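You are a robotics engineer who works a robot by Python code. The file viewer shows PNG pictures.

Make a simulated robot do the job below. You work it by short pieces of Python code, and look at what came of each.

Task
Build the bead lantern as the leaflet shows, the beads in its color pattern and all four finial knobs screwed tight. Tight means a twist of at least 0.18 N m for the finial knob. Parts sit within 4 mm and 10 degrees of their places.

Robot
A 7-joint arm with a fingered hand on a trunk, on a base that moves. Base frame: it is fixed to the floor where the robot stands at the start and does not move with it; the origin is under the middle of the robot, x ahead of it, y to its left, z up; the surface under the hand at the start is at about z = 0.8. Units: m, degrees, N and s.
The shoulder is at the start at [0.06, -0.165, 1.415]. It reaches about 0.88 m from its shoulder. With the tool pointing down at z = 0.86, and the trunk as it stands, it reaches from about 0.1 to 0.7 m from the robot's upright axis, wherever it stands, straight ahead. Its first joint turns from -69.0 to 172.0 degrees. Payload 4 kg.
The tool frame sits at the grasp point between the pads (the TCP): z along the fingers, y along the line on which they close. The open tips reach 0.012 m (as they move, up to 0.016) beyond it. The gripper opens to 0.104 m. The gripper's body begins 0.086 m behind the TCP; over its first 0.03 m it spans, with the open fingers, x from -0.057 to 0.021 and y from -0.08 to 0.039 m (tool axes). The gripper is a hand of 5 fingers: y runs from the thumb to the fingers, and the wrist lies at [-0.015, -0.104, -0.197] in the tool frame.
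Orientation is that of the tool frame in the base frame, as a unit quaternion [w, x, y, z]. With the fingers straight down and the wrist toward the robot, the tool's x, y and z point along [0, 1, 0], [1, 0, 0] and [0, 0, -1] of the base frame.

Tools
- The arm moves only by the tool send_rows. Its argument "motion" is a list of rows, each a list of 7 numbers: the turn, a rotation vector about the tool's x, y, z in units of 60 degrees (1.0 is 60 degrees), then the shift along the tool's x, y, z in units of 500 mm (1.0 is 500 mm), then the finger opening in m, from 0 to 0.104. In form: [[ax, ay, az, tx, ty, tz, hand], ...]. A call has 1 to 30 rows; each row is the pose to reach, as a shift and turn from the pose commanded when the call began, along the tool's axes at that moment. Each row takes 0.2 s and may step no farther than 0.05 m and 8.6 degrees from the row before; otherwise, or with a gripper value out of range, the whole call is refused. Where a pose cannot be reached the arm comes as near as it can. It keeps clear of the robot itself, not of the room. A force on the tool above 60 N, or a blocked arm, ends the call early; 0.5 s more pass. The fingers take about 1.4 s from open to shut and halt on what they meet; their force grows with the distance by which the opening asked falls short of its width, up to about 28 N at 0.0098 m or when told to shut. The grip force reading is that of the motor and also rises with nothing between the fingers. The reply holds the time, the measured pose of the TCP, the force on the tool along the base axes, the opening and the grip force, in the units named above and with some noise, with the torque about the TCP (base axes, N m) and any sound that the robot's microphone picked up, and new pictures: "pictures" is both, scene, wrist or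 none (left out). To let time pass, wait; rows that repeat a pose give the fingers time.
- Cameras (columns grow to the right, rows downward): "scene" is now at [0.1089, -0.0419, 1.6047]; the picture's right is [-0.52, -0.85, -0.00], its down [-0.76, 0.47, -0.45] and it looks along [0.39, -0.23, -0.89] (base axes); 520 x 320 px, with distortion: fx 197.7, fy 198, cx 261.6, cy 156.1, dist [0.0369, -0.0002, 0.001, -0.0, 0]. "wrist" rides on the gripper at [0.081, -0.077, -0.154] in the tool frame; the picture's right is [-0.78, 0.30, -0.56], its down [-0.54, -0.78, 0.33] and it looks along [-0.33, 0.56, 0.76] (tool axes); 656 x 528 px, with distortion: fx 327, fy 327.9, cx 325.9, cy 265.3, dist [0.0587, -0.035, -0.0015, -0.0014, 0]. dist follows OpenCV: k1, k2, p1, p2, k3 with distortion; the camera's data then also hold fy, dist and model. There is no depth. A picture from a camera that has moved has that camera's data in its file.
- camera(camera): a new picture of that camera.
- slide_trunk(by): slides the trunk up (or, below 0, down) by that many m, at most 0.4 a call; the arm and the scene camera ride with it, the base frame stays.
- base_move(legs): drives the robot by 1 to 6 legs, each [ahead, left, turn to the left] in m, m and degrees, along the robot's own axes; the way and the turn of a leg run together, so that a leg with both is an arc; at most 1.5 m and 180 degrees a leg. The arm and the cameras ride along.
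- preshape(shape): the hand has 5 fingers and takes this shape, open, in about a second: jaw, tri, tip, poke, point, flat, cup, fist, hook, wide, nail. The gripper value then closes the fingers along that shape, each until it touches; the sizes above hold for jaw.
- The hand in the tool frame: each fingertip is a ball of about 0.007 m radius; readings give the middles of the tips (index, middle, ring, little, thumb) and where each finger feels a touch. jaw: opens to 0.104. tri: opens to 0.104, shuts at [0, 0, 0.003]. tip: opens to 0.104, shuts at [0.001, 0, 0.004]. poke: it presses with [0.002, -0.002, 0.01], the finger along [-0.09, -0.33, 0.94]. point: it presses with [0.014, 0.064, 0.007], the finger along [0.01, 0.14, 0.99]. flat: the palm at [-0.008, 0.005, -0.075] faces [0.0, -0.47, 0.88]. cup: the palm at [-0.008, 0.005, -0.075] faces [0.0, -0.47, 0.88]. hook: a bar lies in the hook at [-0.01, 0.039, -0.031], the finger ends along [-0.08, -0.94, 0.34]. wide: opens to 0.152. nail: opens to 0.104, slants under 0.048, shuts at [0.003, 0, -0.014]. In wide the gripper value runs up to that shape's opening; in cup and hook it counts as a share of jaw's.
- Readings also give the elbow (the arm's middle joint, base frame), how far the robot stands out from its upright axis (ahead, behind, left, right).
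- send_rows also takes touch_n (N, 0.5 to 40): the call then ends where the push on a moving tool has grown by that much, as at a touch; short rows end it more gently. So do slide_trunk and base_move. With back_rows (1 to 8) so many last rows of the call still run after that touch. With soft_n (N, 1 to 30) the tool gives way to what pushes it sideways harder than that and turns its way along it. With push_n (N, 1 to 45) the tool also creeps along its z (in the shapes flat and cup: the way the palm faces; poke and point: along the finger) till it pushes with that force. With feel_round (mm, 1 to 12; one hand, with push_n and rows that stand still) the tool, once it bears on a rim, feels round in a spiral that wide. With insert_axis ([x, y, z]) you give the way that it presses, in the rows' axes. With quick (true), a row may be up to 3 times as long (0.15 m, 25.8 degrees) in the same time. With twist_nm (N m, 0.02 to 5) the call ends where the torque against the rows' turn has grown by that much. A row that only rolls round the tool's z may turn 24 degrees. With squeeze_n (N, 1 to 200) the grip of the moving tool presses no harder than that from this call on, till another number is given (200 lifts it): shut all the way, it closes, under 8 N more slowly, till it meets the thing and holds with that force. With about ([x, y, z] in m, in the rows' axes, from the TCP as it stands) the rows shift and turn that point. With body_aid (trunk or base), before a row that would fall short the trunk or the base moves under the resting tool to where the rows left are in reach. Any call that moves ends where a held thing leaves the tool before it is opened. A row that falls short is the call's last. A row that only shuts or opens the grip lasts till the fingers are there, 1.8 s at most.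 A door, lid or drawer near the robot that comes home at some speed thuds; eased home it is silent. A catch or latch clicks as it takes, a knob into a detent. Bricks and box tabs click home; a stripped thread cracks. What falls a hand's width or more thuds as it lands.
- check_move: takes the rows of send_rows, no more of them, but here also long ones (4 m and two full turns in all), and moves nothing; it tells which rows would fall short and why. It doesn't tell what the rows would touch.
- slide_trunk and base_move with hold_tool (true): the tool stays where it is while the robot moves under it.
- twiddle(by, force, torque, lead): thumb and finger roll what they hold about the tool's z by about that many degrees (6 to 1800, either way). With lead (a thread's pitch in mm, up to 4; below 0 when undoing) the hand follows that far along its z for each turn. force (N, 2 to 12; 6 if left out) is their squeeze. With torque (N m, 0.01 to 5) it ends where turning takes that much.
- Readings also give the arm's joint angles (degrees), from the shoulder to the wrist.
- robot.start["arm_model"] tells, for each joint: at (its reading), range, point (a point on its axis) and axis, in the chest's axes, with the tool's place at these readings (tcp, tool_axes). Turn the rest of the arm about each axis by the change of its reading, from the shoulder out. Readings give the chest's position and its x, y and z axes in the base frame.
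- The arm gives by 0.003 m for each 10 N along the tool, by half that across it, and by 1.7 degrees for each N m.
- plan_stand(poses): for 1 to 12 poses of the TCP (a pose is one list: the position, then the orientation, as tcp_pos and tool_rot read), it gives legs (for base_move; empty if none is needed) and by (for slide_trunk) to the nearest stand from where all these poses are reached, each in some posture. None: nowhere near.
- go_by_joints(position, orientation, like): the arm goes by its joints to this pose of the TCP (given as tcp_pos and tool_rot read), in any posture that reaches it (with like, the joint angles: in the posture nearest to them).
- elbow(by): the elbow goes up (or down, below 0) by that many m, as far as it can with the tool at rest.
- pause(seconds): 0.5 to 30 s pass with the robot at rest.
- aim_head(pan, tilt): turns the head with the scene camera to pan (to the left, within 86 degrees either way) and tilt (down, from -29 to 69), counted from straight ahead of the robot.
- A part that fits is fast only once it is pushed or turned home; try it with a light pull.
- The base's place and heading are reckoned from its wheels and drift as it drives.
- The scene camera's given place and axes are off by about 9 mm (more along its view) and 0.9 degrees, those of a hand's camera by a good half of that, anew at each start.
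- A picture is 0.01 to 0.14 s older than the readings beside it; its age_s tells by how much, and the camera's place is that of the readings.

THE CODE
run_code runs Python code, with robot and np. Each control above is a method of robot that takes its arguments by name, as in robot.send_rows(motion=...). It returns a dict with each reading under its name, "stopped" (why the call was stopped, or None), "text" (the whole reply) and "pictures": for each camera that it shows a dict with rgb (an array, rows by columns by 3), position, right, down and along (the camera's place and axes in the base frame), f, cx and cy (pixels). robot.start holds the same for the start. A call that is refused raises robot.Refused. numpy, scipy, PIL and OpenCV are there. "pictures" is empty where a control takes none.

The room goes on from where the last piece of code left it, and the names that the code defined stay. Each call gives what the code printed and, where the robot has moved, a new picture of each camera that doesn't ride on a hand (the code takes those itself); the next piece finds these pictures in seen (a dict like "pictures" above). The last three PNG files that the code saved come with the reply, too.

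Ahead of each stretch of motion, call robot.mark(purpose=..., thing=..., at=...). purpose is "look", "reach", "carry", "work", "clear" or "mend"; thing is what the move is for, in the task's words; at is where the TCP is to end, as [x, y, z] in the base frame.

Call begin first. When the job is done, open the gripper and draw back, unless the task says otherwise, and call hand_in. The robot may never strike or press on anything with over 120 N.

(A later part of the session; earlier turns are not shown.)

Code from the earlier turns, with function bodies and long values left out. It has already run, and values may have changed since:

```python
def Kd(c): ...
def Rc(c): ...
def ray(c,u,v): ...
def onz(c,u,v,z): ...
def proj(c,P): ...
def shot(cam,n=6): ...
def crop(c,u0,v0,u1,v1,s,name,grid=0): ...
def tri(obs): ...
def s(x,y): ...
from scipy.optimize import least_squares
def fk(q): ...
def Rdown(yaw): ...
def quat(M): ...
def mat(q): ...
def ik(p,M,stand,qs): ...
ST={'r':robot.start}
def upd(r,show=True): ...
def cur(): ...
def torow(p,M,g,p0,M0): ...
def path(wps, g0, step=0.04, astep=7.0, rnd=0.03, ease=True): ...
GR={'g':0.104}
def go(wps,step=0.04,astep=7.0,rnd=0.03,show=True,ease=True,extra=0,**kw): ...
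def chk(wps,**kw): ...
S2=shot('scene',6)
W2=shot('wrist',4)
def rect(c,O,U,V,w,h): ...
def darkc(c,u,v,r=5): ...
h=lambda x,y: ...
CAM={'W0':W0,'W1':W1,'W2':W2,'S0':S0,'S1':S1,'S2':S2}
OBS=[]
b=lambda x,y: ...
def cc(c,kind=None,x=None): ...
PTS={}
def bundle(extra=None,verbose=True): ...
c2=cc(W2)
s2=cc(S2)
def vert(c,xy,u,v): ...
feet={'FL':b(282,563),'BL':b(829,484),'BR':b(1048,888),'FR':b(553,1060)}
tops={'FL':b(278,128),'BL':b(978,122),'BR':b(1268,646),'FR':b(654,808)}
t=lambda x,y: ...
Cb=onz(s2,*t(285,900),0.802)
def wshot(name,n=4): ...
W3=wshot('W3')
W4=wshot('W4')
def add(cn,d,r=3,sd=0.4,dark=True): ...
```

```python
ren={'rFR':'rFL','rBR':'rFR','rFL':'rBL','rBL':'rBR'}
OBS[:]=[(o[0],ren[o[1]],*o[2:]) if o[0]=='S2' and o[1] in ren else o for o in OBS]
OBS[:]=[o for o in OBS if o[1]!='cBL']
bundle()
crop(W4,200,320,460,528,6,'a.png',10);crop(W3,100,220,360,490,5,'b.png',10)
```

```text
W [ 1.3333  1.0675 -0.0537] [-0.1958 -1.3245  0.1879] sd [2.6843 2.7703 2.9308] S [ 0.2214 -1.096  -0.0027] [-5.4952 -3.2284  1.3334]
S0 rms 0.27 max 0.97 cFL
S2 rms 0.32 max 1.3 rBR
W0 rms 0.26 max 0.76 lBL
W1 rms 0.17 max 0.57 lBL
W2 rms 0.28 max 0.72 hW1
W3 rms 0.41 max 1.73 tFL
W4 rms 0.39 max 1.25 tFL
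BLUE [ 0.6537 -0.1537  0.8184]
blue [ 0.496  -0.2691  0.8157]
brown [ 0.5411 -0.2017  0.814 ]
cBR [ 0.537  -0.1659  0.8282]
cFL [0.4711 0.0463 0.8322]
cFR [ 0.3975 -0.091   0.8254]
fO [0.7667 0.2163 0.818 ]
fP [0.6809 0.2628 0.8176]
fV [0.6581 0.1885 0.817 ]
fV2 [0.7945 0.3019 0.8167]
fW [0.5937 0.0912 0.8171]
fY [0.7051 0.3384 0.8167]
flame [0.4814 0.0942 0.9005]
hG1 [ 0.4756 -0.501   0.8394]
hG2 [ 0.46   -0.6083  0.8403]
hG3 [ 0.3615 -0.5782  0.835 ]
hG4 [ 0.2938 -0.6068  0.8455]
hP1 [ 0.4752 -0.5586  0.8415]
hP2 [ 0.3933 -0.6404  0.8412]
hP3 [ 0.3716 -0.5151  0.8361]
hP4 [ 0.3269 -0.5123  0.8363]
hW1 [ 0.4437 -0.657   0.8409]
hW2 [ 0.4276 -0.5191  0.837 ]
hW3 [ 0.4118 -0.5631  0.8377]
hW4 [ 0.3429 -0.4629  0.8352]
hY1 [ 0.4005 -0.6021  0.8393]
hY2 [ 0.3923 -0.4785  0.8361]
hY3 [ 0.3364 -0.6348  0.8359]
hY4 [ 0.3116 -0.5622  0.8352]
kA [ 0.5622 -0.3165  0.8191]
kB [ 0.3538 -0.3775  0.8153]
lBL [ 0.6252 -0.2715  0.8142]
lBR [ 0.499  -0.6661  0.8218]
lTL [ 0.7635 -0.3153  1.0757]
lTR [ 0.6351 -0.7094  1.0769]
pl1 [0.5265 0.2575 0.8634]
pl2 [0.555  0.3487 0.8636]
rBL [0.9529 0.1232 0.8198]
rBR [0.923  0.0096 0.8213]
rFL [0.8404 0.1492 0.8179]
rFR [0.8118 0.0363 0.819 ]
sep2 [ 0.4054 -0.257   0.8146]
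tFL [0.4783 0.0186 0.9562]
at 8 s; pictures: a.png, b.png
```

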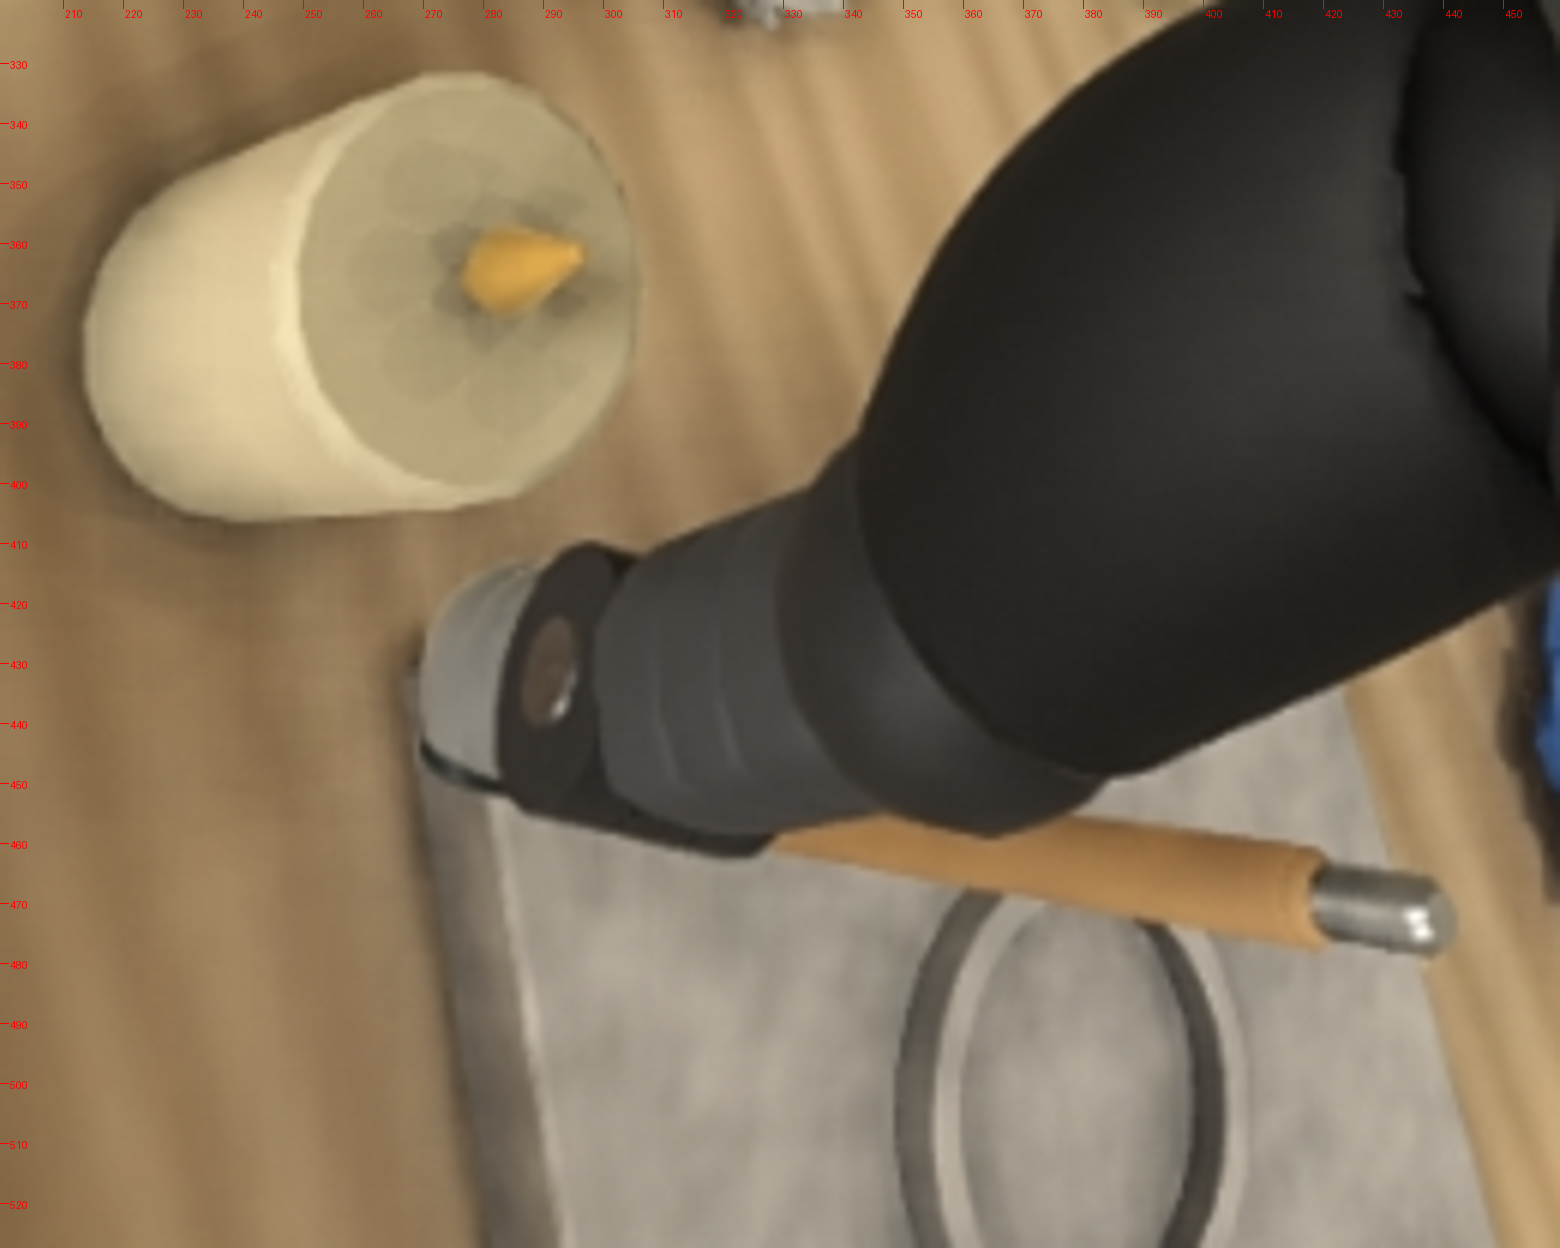

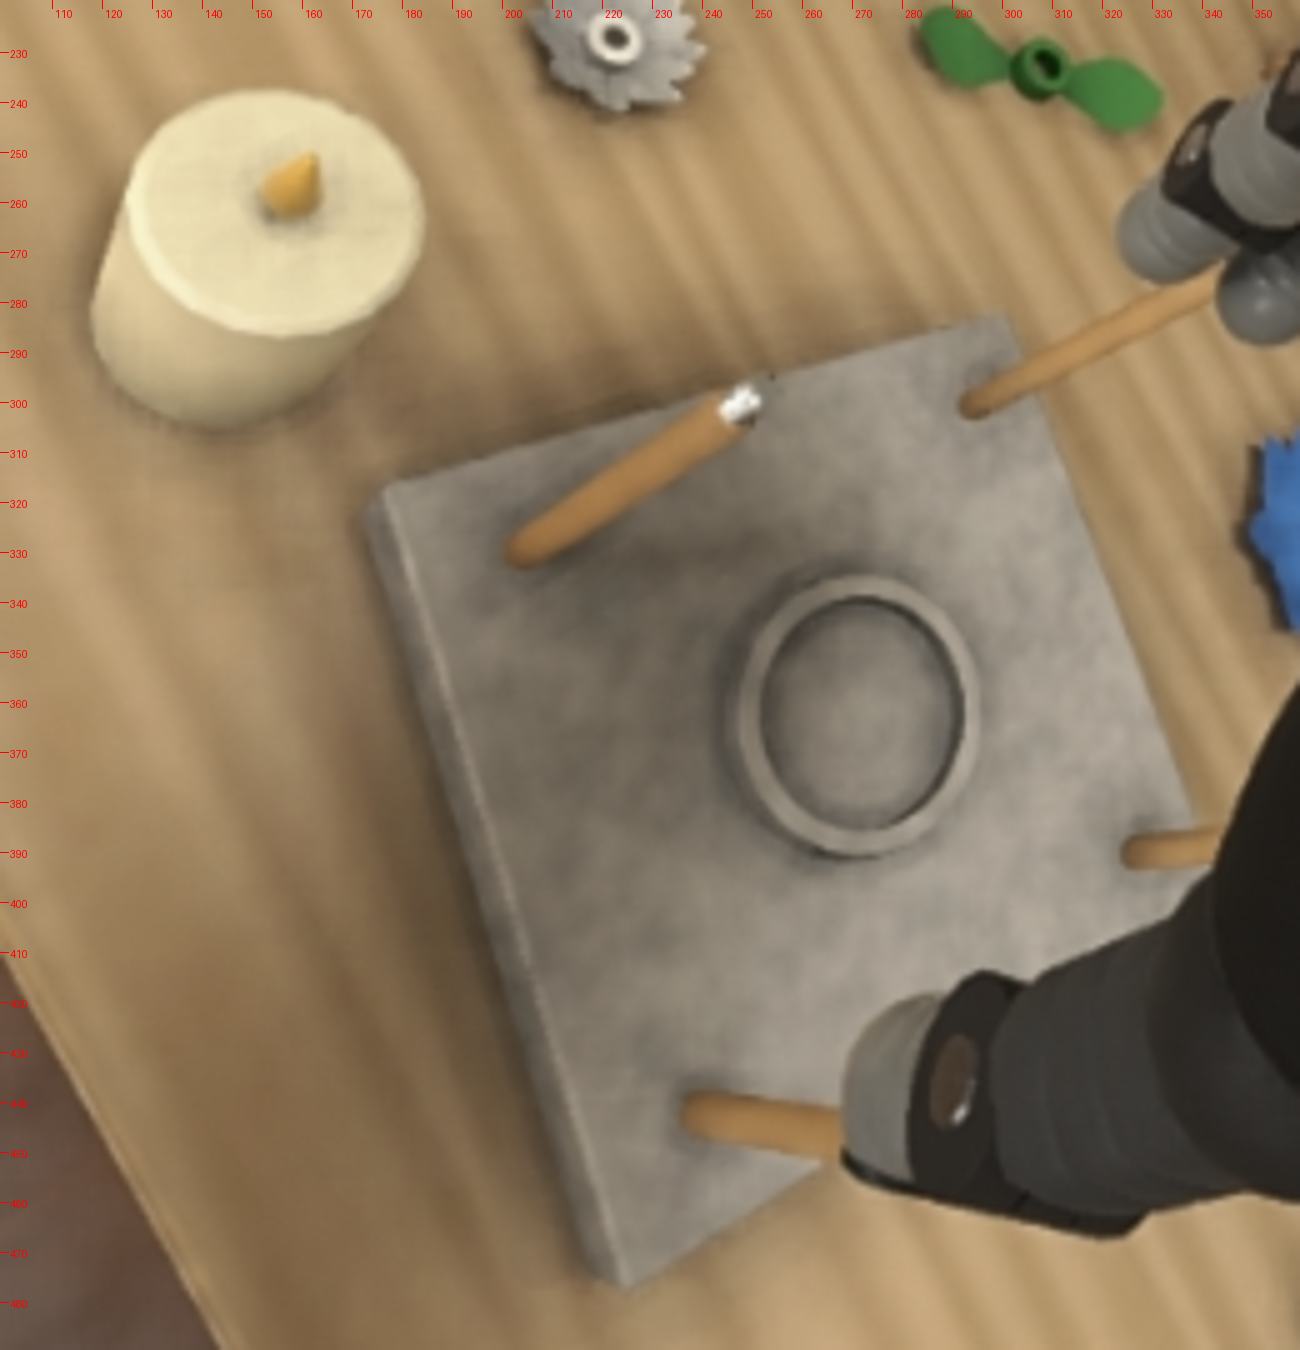

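```python
def fitcirc(obs,x0,z=None):
    def f(x):
        out=[]
        for c,pts in obs:
            for u,v in pts:
                P=onz(c,u,v,x[2] if z is None else z);out.append(np.hypot(*(P[:2]-x[:2]))-x[3])
        return np.array(out)*1000
    s_=least_squares(f,x0,x_scale=0.001);return s_.x,np.round(s_.fun,1)
a4=lambda x,y:(200+x/6-.5,320+y/6-.5);a3=lambda x,y:(100+x/5-.5,220+y/5-.5)
c3=cc(W3);c4=cc(W4);c2=cc(W2)
top4=[a4(*p) for p in [(300,280),(318,190),(370,110),(450,72),(540,95),(610,170),(640,280),(615,380),(530,475),(460,486),(380,452),(320,370)]]
top3=[a3(*p) for p in [(262,91),(350,107),(410,165),(424,220),(400,275),(340,322),(280,328),(200,300),(142,235),(140,165),(190,106)]]
print(fitcirc([(c3,top3),(c4,top4)],[0.485,0.1,0.88,0.023]))
print(fitcirc([(c4,[a4(*p) for p in [(84,340),(100,260),(150,198),(100,435),(160,500),(230,521)]]),(c3,[a3(*p) for p in [(92,315),(105,365),(150,410),(215,427),(280,410)]])],[0.485,0.1,0.80,0.023]))
ri3=[a3(*p) for p in [(860,595),(935,630),(965,712),(935,795),(860,831),(788,795),(759,712),(788,630)]]
ri2=[b(*p) for p in [(680,632),(770,660),(825,730),(810,805),(725,837),(640,805),(581,720),(610,655)]]
ri4=[a4(*p) for p in [(960,1100),(975,1000),(975,1210),(1225,1100),(1210,1000),(1210,1200)]]
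print(fitcirc([(c3,ri3),(c2,ri2),(c4,ri4)],[0.5,-0.055,0.83,0.025]))
for k,uv in {'FL':a3(524,550),'BL':a3(975,404),'BR':a3(1137,853),'FR':a3(700,1113)}.items(): print(k,*tri([(c3,*uv),(c2,*feet[k])]))
```

```text
(array([0.4829, 0.0951, 0.8744, 0.0224]), array([-0.2,  0.4,  0.2,  0.3, -0.2,  1.1,  1. ,  0.5,  0.8,  0.8,  0.8, -1.1, -1. , -0.1,  0.5, -0. , -0.6, -0.5, -0.9,  0. , -0.1, -0.7, -1.2]))
(array([0.4827, 0.0954, 0.8088, 0.0232]), array([-0.5,  0.3,  0.3, -0. ,  0.1,  0.3, -0.3, -0.2,  0.4,  0.4, -0.6]))
(array([ 0.5045, -0.0592,  0.837 ,  0.0251]), array([-0.2, -0. ,  0.3,  0.3,  0.5,  0.4,  0. , -0.1,  0.4, -0.3, -0.5,  0.1,  0.4, -0.9, -0. ,  0.3, -0.1,  0.3, -0.4,  0. ,  0.6, -0.8]))
FL [0.4806 0.019  0.8329] [array([ 0., -0.]), array([-0.,  0.])]
BL [ 0.5826 -0.0359  0.8339] [array([-0.,  0.]), array([ 0., -0.])]
BR [ 0.527  -0.1371  0.8333] [array([ 0., -0.]), array([-0.,  0.])]
FR [ 0.4259 -0.0823  0.8321] [array([ 0.3, -0.2]), array([-0.3,  0.2])]
at 8 s; pictures: none, as the robot has not moved
```

```python
def grip(g,n=1,**kw):
    r=robot.send_rows(motion=[[0,0,0,0,0,0,float(g)]]*n,**kw);GR['g']=g;return upd(r)
robot.mark(purpose='reach',thing='candle',at=[0.483,0.097,0.858])
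go([([0.483,0.0975,0.89],Rdown(5),0.075),([0.483,0.0975,0.858],Rdown(0),0.07)],step=0.025,touch_n=None) if False else go([([0.483,0.0975,0.89],Rdown(5),0.075),([0.483,0.0975,0.858],Rdown(0),0.07)],step=0.025)
W5=wshot('W5')
r=grip(0.0,squeeze_n=12);print(r['text'])
W6=wshot('W6')
crop(W5,150,180,500,528,3,'a.png',50);crop(W6,150,180,500,528,3,'b.png',50)
```

```text
t 9.8 p [0.4828, 0.0982, 0.8583] F [-0.1, 0.6, 0.5] M [0.03, -0.02, 0.01] w 0.0699 gf 0.0 stop None q [22.3, 5.3, -55.9, 92.9, -9.6, -80.3, 57.2]
t 11.5 p [0.4827, 0.098, 0.8583] F [-1.2, 0.4, 0.0] M [-0.01, -0.01, -0.02] w 0.0395 gf 12.0 stop None q [22.3, 5.4, -55.9, 92.9, -9.5, -80.3, 57.2]
clock: 11.5
tcp_pos: [0.4827, 0.098, 0.8583]
tool_rot: [0.001, 0.707, 0.707, 0.001]
ft_force: [-1.2, 0.4, 0.0]
mean force: [0.17, 0.04, 0.07]
moment: [-0.01, -0.01, -0.02]
grip_width: 0.0395
gripper_force: 12.0
shape: jaw
fingertips: [[0.0063, 0.0253, 0.0037], [-0.0107, 0.0266, 0.0043], [-0.0283, 0.0203, 0.0], [-0.0417, 0.0223, -0.0119], [-0.001, -0.0325, 0.0031]]
touch: [[0.0042, 0.0203, 0.0033], [-0.0089, 0.0208, 0.0037], -, -, [0.0, -0.0263, 0.0026]]
joint angles: [22.3, 5.4, -55.9, 92.9, -9.5, -80.3, 57.2]
elbow: [0.2017, -0.1808, 1.0154]
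joints allow a turn about the tool's z of: [40.0, -210.0]
trunk travel left (down, up): [-0.82, 0.09]
robot x, y, heading: [-0.0008, -0.0015, -0.2]
stands out: [0.545, 0.24, 0.24, 0.248]
chest position: [0.0032, -0.0024, 1.3251]
chest axes: [[1.0, 0.0, -0.0019], [0.0, 1.0, 0.0009], [0.0019, -0.0009, 1.0]]
head pan, tilt: [-31.6, 63.0]
at 11 s; pictures: scene, a.png, b.png
```

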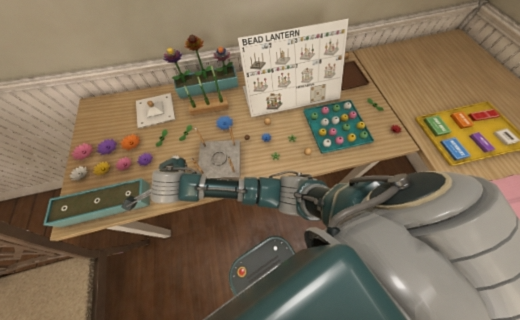

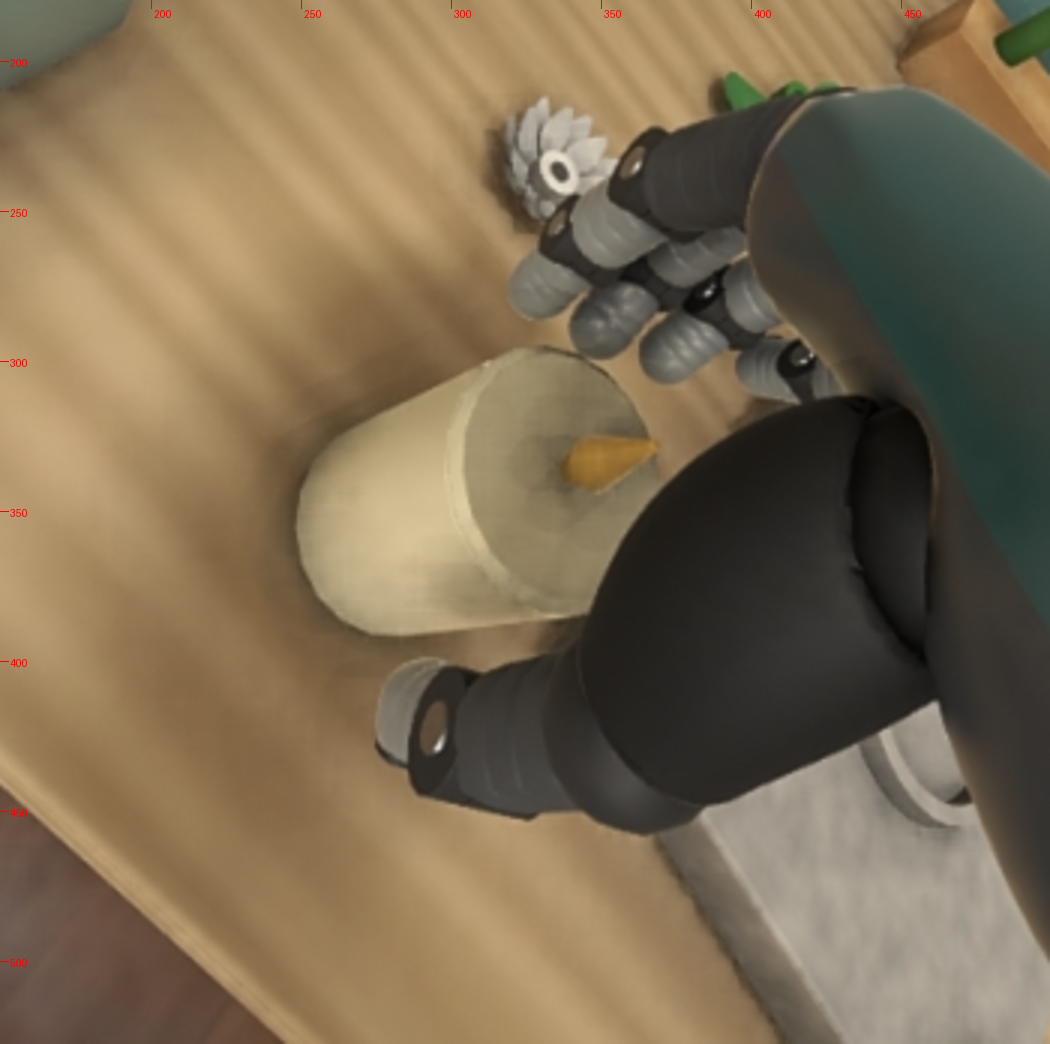

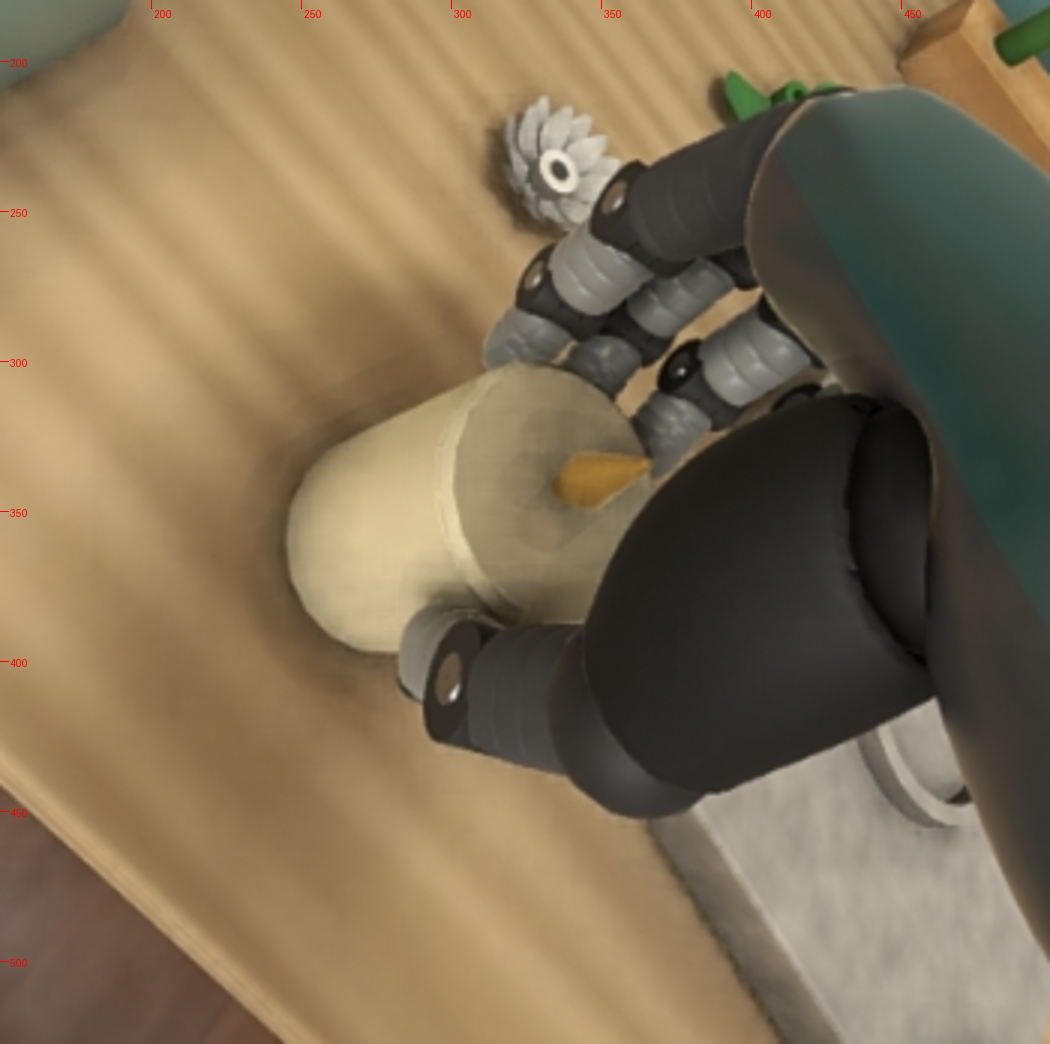

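```python
def intool(c,P):
    p,M=c['tool'];return M.T@(np.array(P)-p)
a6=lambda x,y:(150+x/3-.5,180+y/3-.5)
c6=cc(W6)
x,e=fitcirc([(c6,[a6(*p) for p in [(287,540),(296,485),(335,440),(298,597),(335,638),(380,653)]])],[0.48,0.1,0.808,0.023],z=0.8088);print(x,e,intool(W6,x[:3]))
x,e=fitcirc([(c6,[a6(*p) for p in [(454,480),(462,420),(490,380),(540,363),(590,382),(630,425),(468,550),(500,595)]])],[0.48,0.1,0.874,0.023],z=0.8744);print(x,e,intool(W6,x[:3]))
off=np.array([-0.001,-0.003,0])
ring=np.array([0.5045,-0.0592,0.837])
Mr=Rdown(-15);pt=ring-Mr@off
robot.mark(purpose='carry',thing='candle',at=[float(pt[0]),float(pt[1]),0.883])
go([([0.483,0.098,1.035],Rdown(0),0),([pt[0],pt[1],1.035],Mr,0),([pt[0],pt[1],0.925],Mr,0)],step=0.035)
print(ST['r']['text'])
W7=wshot('W7')
crop(W7,100,150,500,528,3,'a.png',50)
```

```text
[0.4801 0.0953 0.808  0.0245] [-0.4  0.1  0.   0.3  0.  -0.1] [-0.0027 -0.0028  0.0503]
[0.4785 0.0961 0.874  0.0219] [-0.6 -0.   0.3  0.3 -0.2 -0.1  0.1  0.3] [-0.0019 -0.0042 -0.0157]
t 14.7 p [0.5089, -0.0585, 0.9259] F [1.0, -0.1, 0.4] M [0.0, -0.02, 0.0] w 0.0364 gf 12.0 stop None q [20.6, 18.8, -40.7, 109.2, -3.0, -91.7, 56.1]
clock: 14.7
tcp_pos: [0.5089, -0.0585, 0.9259]
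tool_rot: [-0.001, 0.794, 0.608, -0.001]
ft_force: [1.0, -0.1, 0.4]
moment: [0.0, -0.02, 0.0]
grip_width: 0.0364
gripper_force: 12.0
shape: jaw
fingertips: [[0.006, 0.024, 0.0045], [-0.0115, 0.0246, 0.0039], [-0.0273, 0.0179, -0.0004], [-0.0417, 0.0197, -0.012], [-0.0001, -0.0304, 0.0031]]
touch: [[0.0046, 0.0197, 0.0048], [-0.0089, 0.021, 0.0043], -, -, [-0.0006, -0.0263, 0.0031]]
joint angles: [20.6, 18.8, -40.7, 109.2, -3.0, -91.7, 56.1]
elbow: [0.1872, -0.2622, 1.0271]
joints allow a turn about the tool's z of: [60.0, -240.0]
trunk travel left (down, up): [-0.82, 0.09]
robot x, y, heading: [-0.0008, -0.0015, -0.2]
stands out: [0.567, 0.24, 0.24, 0.337]
chest position: [0.0028, -0.0028, 1.3268]
chest axes: [[1.0, 0.0, -0.002], [0.0, 1.0, 0.0017], [0.002, -0.0017, 1.0]]
head pan, tilt: [-31.6, 63.0]
at 15 s; pictures: scene, a.png
```

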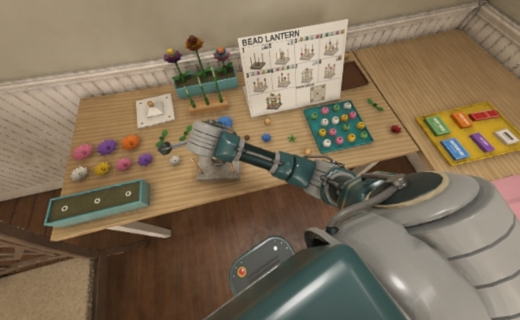

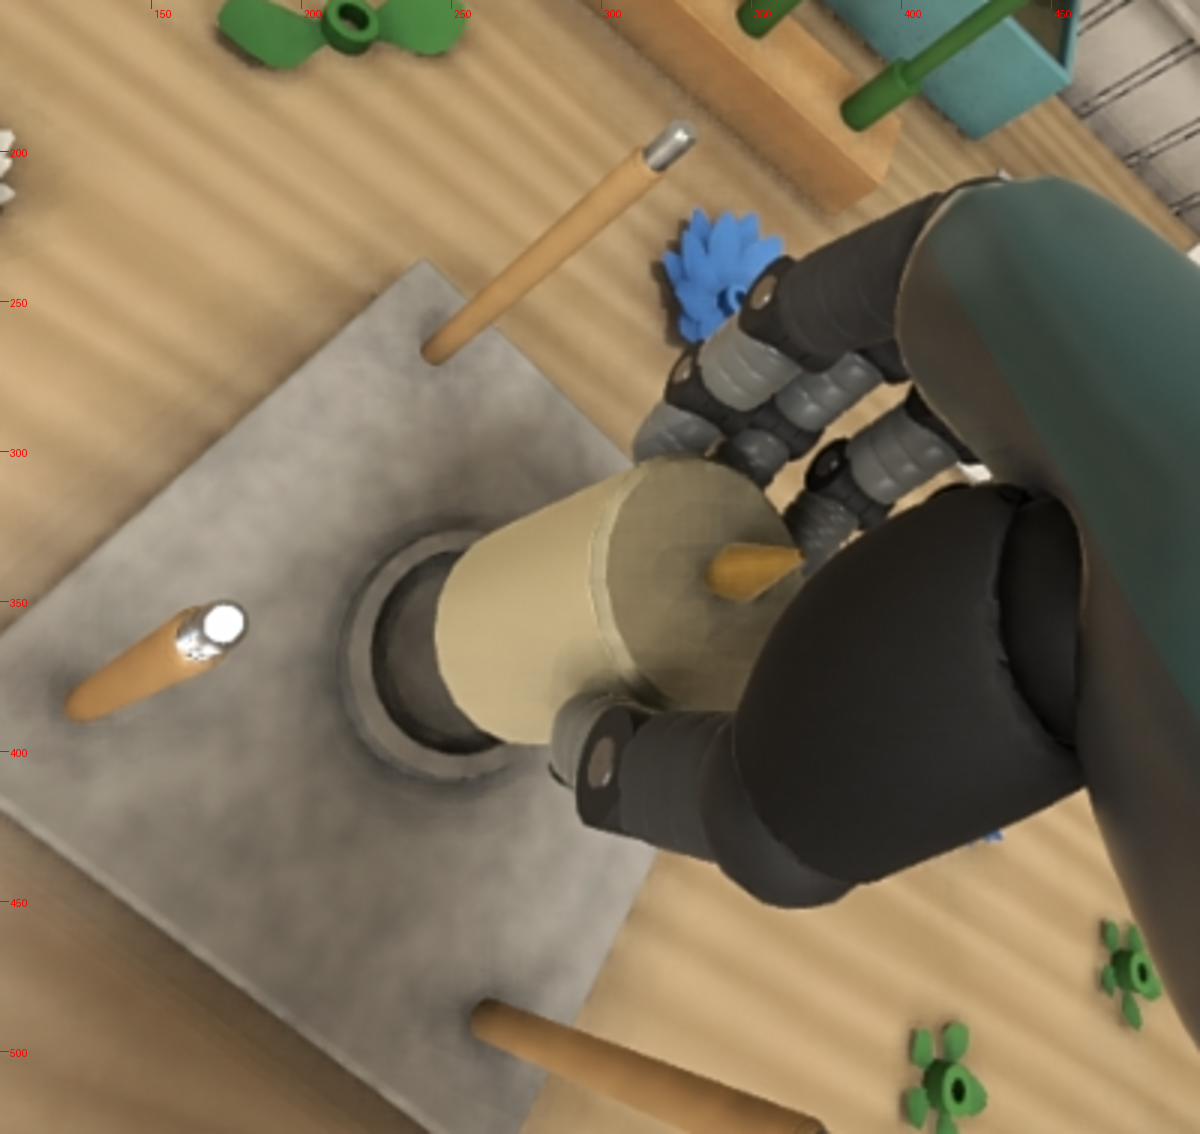

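```python
a7=lambda x,y:(100+x/3-.5,150+y/3-.5)
add('W2',{'p'+k:v for k,v in feet.items()},dark=False,sd=0.5)
add('W3',{'pFL':a3(524,550),'pBL':a3(975,404),'pBR':a3(1137,853),'pFR':a3(700,1113)},dark=False,sd=0.5)
add('W7',{'pFL':a7(83,705),'pBL':a7(434,352),'pFR':a7(489,1018),'tFL':a7(224,623),'tBL':a7(685,133)},dark=False,sd=0.5)
add('W2',{'tBL':tops['BL']},dark=False,sd=0.6)
add('W7',{'sep2':a7(958,1089),'sep1':a7(1143,972),'lf':a7(351,15)},r=4)
add('W3',{'lf':a3(1045,64)},r=3);add('W1',{'sep1':h(348,434)},r=3);add('W2',{'sep1':h(656,805)},r=2)
add('W5',{'fW':a6(559,171)},r=5)
OBS[:]=[o for o in OBS if not(o[1]=='tFL' and o[0]=='W3')]
def extra(P):
    hz=np.array([P[k][2] for k in P if k[0]=='h']);pz=np.array([P['p'+k][2] for k in feet])
    out=[(hz-hz.mean())/0.0007,(pz-pz.mean())/0.0005]
    for k in feet:
        if 't'+k in P: out.append((P['t'+k][:2]-P['p'+k][:2])/0.0005)
    return np.concatenate(out)
bundle(extra,verbose=False)
for k in ['pFL','pBL','pBR','pFR','tFL','tBL','hG1','hG4','flame','kA','kB']: print(k,PTS[k])
c7=cc(W7);zb=np.mean([PTS['p'+k][2] for k in feet])
x,e=fitcirc([(c7,[a7(*p) for p in [(372,655),(383,605),(415,567),(455,550),(383,705),(420,742),(470,753)]])],[0.5,-0.06,0.8,0.025],z=zb+0.004);print(x,e,intool(W7,x[:3]))
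x,e=fitcirc([(c7,[a7(*p) for p in [(436,625),(445,578),(475,542),(448,680),(480,724),(530,744)]])],[0.5,-0.06,0.8,0.023],z=0.9259-0.0503);print(x,e,intool(W7,x[:3]))
print(np.mean([PTS['p'+k] for k in feet],0))
```

```text
W [0.8838 0.6419 0.02  ] [ 2.7422 -2.748   2.6614] sd [2.0767 1.454  2.6412] S [-0.1068 -0.9165  0.0699] [-7.031  -7.4725  3.5747]
S0 rms 0.28 max 0.93 cFL
S2 rms 0.32 max 1.24 rBR
W0 rms 0.25 max 0.83 hP1
W1 rms 0.17 max 0.54 lBL
W2 rms 0.4 max 1.53 tFL
W3 rms 0.21 max 0.58 flame
W4 rms 0.22 max 0.63 tFL
W5 rms 0.15 max 0.2 fW
W7 rms 0.25 max 0.51 pFL
pFL [0.481  0.0178 0.8309]
pBL [ 0.5828 -0.0375  0.8309]
pBR [ 0.5272 -0.1389  0.8308]
pFR [ 0.4265 -0.0838  0.8306]
tFL [0.4811 0.0173 0.9554]
tBL [ 0.5825 -0.0377  0.9551]
hG1 [ 0.4752 -0.5026  0.836 ]
hG4 [ 0.294  -0.6115  0.836 ]
flame [0.4829 0.0932 0.8997]
kA [ 0.5617 -0.3181  0.8162]
kB [ 0.353  -0.3784  0.8143]
[ 0.5051 -0.0611  0.7995  0.0247] [-0.1  0.  -0.1  0.   0.2 -0.1  0. ] [-0.0034 -0.0026  0.1264]
[ 0.5051 -0.0604  0.8219  0.0242] [ 0.1  0.4 -0.3 -0.3 -0.   0.1] [-0.0028 -0.0029  0.104 ]
[ 0.5044 -0.0606  0.8308]
at 15 s; pictures: none, as the robot has not moved
```

```python
p,M=cur();tx,ty=p[0]-0.0003,p[1]-0.0005
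go([([tx,ty,0.895],Mr,0)],step=0.02)
go([([tx,ty,0.876],Mr,0)],step=0.004,ease=False,touch_n=3)
print(ST['r']['text'])
W8=wshot('W8');crop(W8,100,150,500,528,3,'a.png',50)
```

```text
t 15.7 p [0.5082, -0.0592, 0.8941] F [-0.2, 0.0, -0.3] M [0.01, -0.02, 0.0] w 0.0364 gf 12.3 stop None q [18.4, 18.8, -41.4, 105.6, -4.7, -86.6, 57.4]
t 17.2 p [0.5083, -0.0597, 0.8833] F [0.4, 0.2, -0.1] M [0.03, -0.04, -0.01] w 0.0363 gf 11.9 stop stopped in row 5: the force on the tool changed by as much as was asked; the commanded pose now lies on the row's line, as far along as the tool got q [17.7, 18.8, -41.5, 104.2, -5.3, -84.7, 57.7]
clock: 17.2
tcp_pos: [0.5083, -0.0597, 0.8833]
tool_rot: [-0.001, 0.794, 0.608, -0.001]
ft_force: [0.4, 0.2, -0.1]
moment: [0.03, -0.04, -0.01]
grip_width: 0.0363
gripper_force: 11.9
shape: jaw
fingertips: [[0.006, 0.024, 0.0045], [-0.0115, 0.0246, 0.0039], [-0.0273, 0.0179, -0.0004], [-0.0417, 0.0197, -0.012], [-0.0001, -0.0304, 0.0031]]
touch: [[0.0035, 0.021, 0.0043], [-0.0087, 0.0213, 0.0037], -, -, [-0.0008, -0.0251, 0.0031]]
joint angles: [17.7, 18.8, -41.5, 104.2, -5.3, -84.7, 57.7]
elbow: [0.1696, -0.2609, 1.0207]
joints allow a turn about the tool's z of: [70.0, -240.0]
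trunk travel left (down, up): [-0.821, 0.089]
robot x, y, heading: [-0.0008, -0.0015, -0.2]
stands out: [0.567, 0.24, 0.24, 0.337]
chest position: [0.0027, -0.0027, 1.3267]
chest axes: [[1.0, 0.0001, -0.0019], [-0.0001, 1.0, 0.0017], [0.0019, -0.0017, 1.0]]
head pan, tilt: [-31.6, 63.0]
stopped in row 5: the force on the tool changed by as much as was asked; the commanded pose now lies on the row's line, as far along as the tool got
at 17 s; pictures: scene, a.png
```

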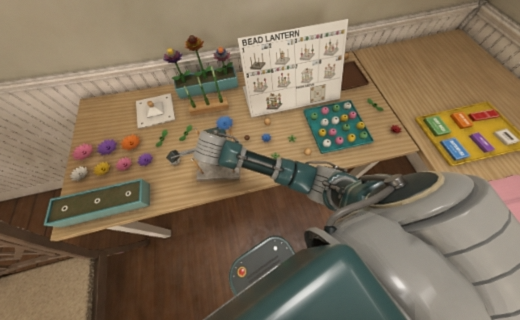

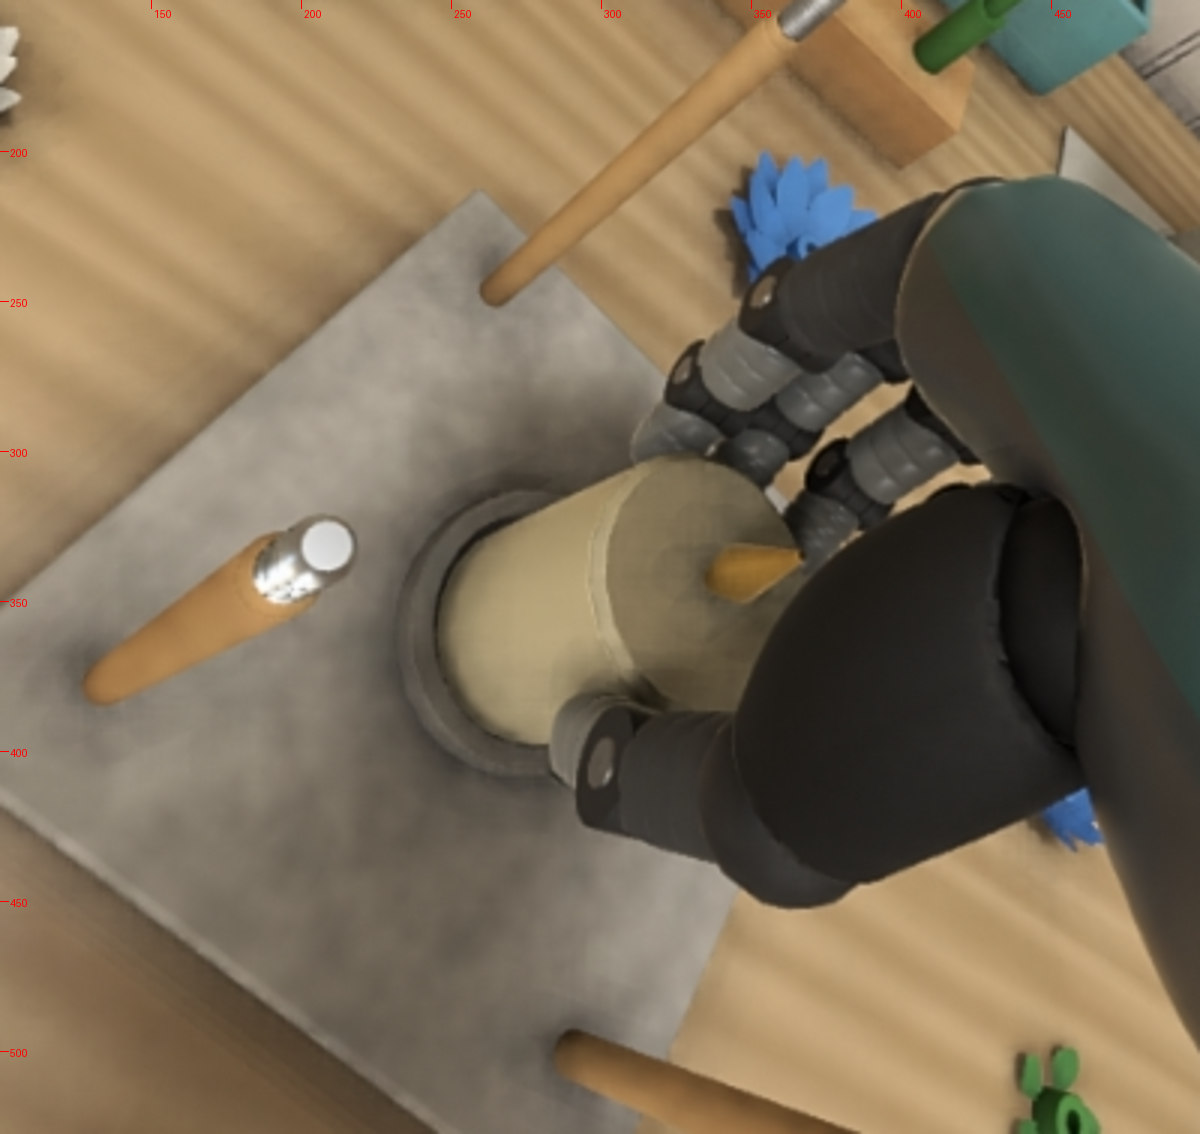

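```python
p,M=cur()
robot.mark(purpose='clear',thing='candle',at=[float(p[0]),float(p[1]),1.0])
grip(0.062)
go([([p[0],p[1],0.99],Mr,0.066),([p[0]-0.01,p[1]-0.04,1.005],Mr,0.07)],step=0.035,rnd=0.02)
W9=wshot('W9')
robot.mark(purpose='reach',thing='yellow bead',at=[0.392,-0.48,0.826])
r=upd(robot.preshape(shape='tip'));GR['g']=0.104;print(r['text'])
W10=wshot('W10')
crop(W10,0,0,656,528,2,'a.png',50)
```

```text
t 18.7 p [0.5068, -0.0605, 0.8809] F [-0.6, 0.4, -0.8] M [-0.01, 0.0, -0.02] w 0.0642 gf 0.1 stop None q [17.6, 18.8, -41.5, 104.3, -5.4, -84.7, 57.8]
t 20.3 p [0.4988, -0.0993, 1.0069] F [-0.1, -0.7, 0.3] M [0.04, -0.04, -0.01] w 0.0721 gf 0.1 stop None q [23.4, 22.5, -33.4, 120.8, 3.8, -102.6, 50.1]
t 21.2 p [0.4984, -0.0994, 1.0065] F [-0.4, 0.4, -0.4] M [0.01, 0.0, -0.03] w 0.0943 gf 0.1 stop None q [23.3, 22.6, -33.4, 120.9, 3.8, -102.7, 50.1]
clock: 21.2
tcp_pos: [0.4984, -0.0994, 1.0065]
tool_rot: [0.003, 0.792, 0.611, 0.001]
ft_force: [-0.4, 0.4, -0.4]
moment: [0.01, 0.0, -0.03]
grip_width: 0.0943
gripper_force: 0.1
shape: tip
fingertips: [[0.0006, 0.0544, 0.004], [-0.0093, -0.0031, -0.0426], [-0.0251, -0.0071, -0.0519], [-0.0367, -0.0099, -0.0573], [-0.0013, -0.0599, 0.0022]]
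joint angles: [23.3, 22.6, -33.4, 120.9, 3.8, -102.7, 50.1]
elbow: [0.2012, -0.2845, 1.0405]
trunk travel left (down, up): [-0.821, 0.089]
robot x, y, heading: [-0.0008, -0.0015, -0.2]
stands out: [0.561, 0.24, 0.24, 0.362]
chest position: [0.0027, -0.0031, 1.3264]
chest axes: [[1.0, 0.0, -0.0019], [0.0, 1.0, 0.002], [0.0019, -0.002, 1.0]]
head pan, tilt: [-31.6, 63.0]
at 24 s; pictures: scene, a.png
```

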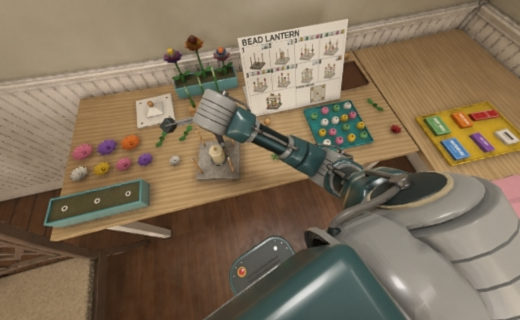

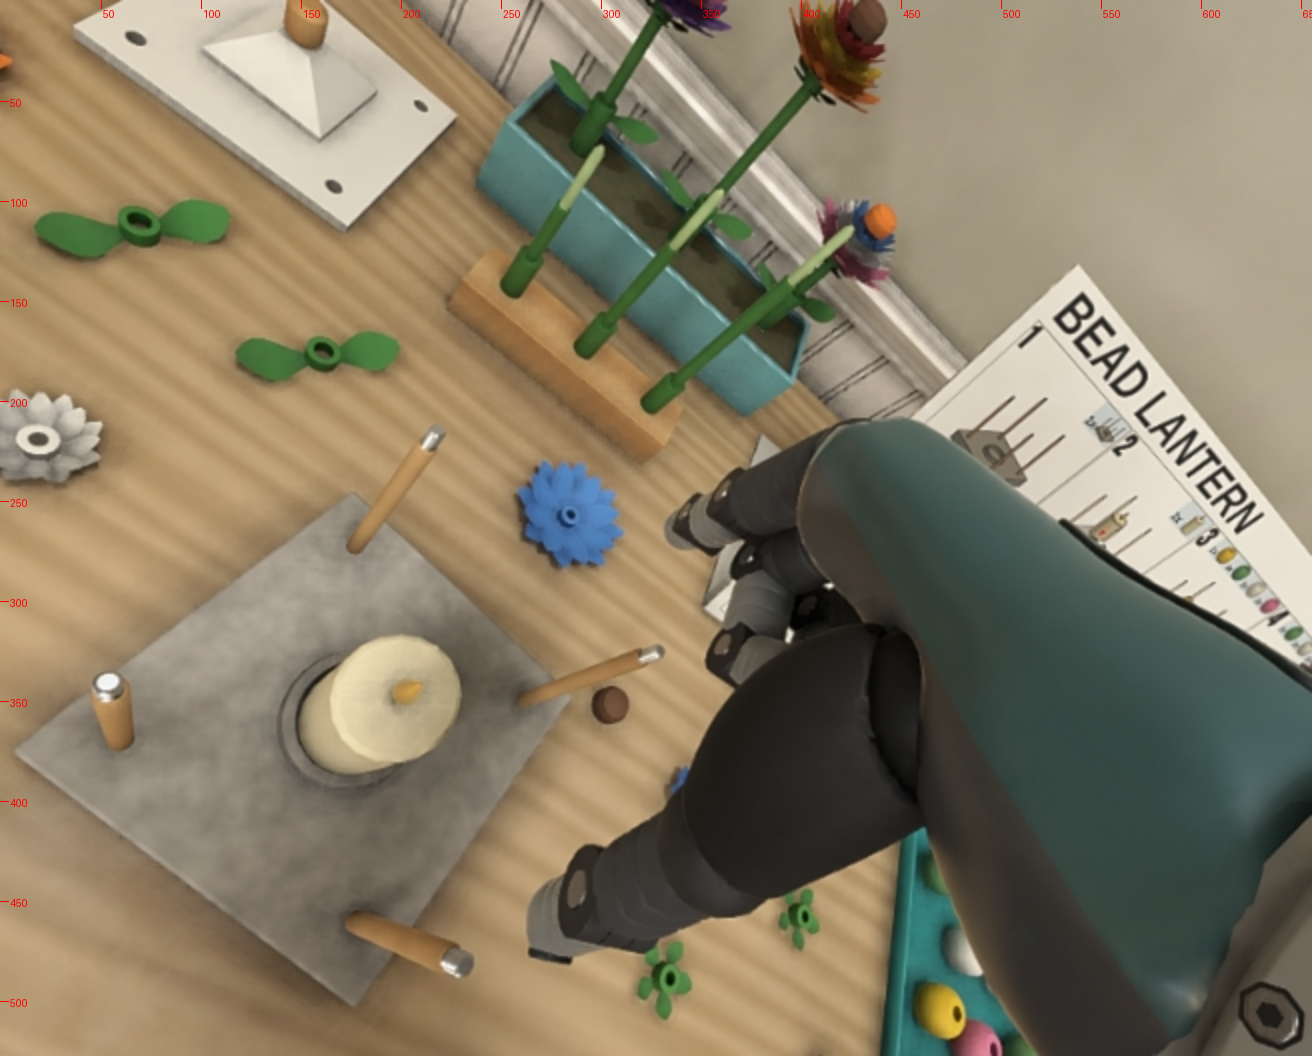

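```python
for i in range(5):
    r=robot.camera(camera='wrist');c=r['pictures']['wrist'];print(c['position'],c['along'],r.get('tcp_pos'),r.get('clock'))
print(r.keys())
for n in ['W7','W8','W9','W10']:
    c=CAM[n];print(n,intool(c,c['position']),c['tool'][1].T@c['along'])
crop(W10,0,190,350,520,4,'a.png',10)
crop(W10,300,200,460,380,7,'b.png',10)
```

```text
[0.4438 0.0002 1.16  ] [ 0.4555 -0.4674 -0.7576] None None
[0.4438 0.0002 1.16  ] [ 0.4555 -0.4674 -0.7576] None None
[0.4438 0.0002 1.16  ] [ 0.4555 -0.4674 -0.7577] None None
[0.4438 0.0002 1.16  ] [ 0.4555 -0.4674 -0.7577] None None
[0.4438 0.0002 1.16  ] [ 0.4555 -0.4674 -0.7576] None None
dict_keys(['stopped', 'text', 'taken', 'pictures'])
W7 [ 0.0827 -0.0764 -0.1542] [-0.336   0.5541  0.7616]
W8 [ 0.0809 -0.0749 -0.1532] [-0.3339  0.5552  0.7618]
W9 [ 0.0822 -0.0776 -0.1539] [-0.3351  0.5562  0.7604]
W10 [ 0.0822 -0.0772 -0.1541] [-0.3349  0.5547  0.7616]
at 28 s; pictures: a.png, b.png
```

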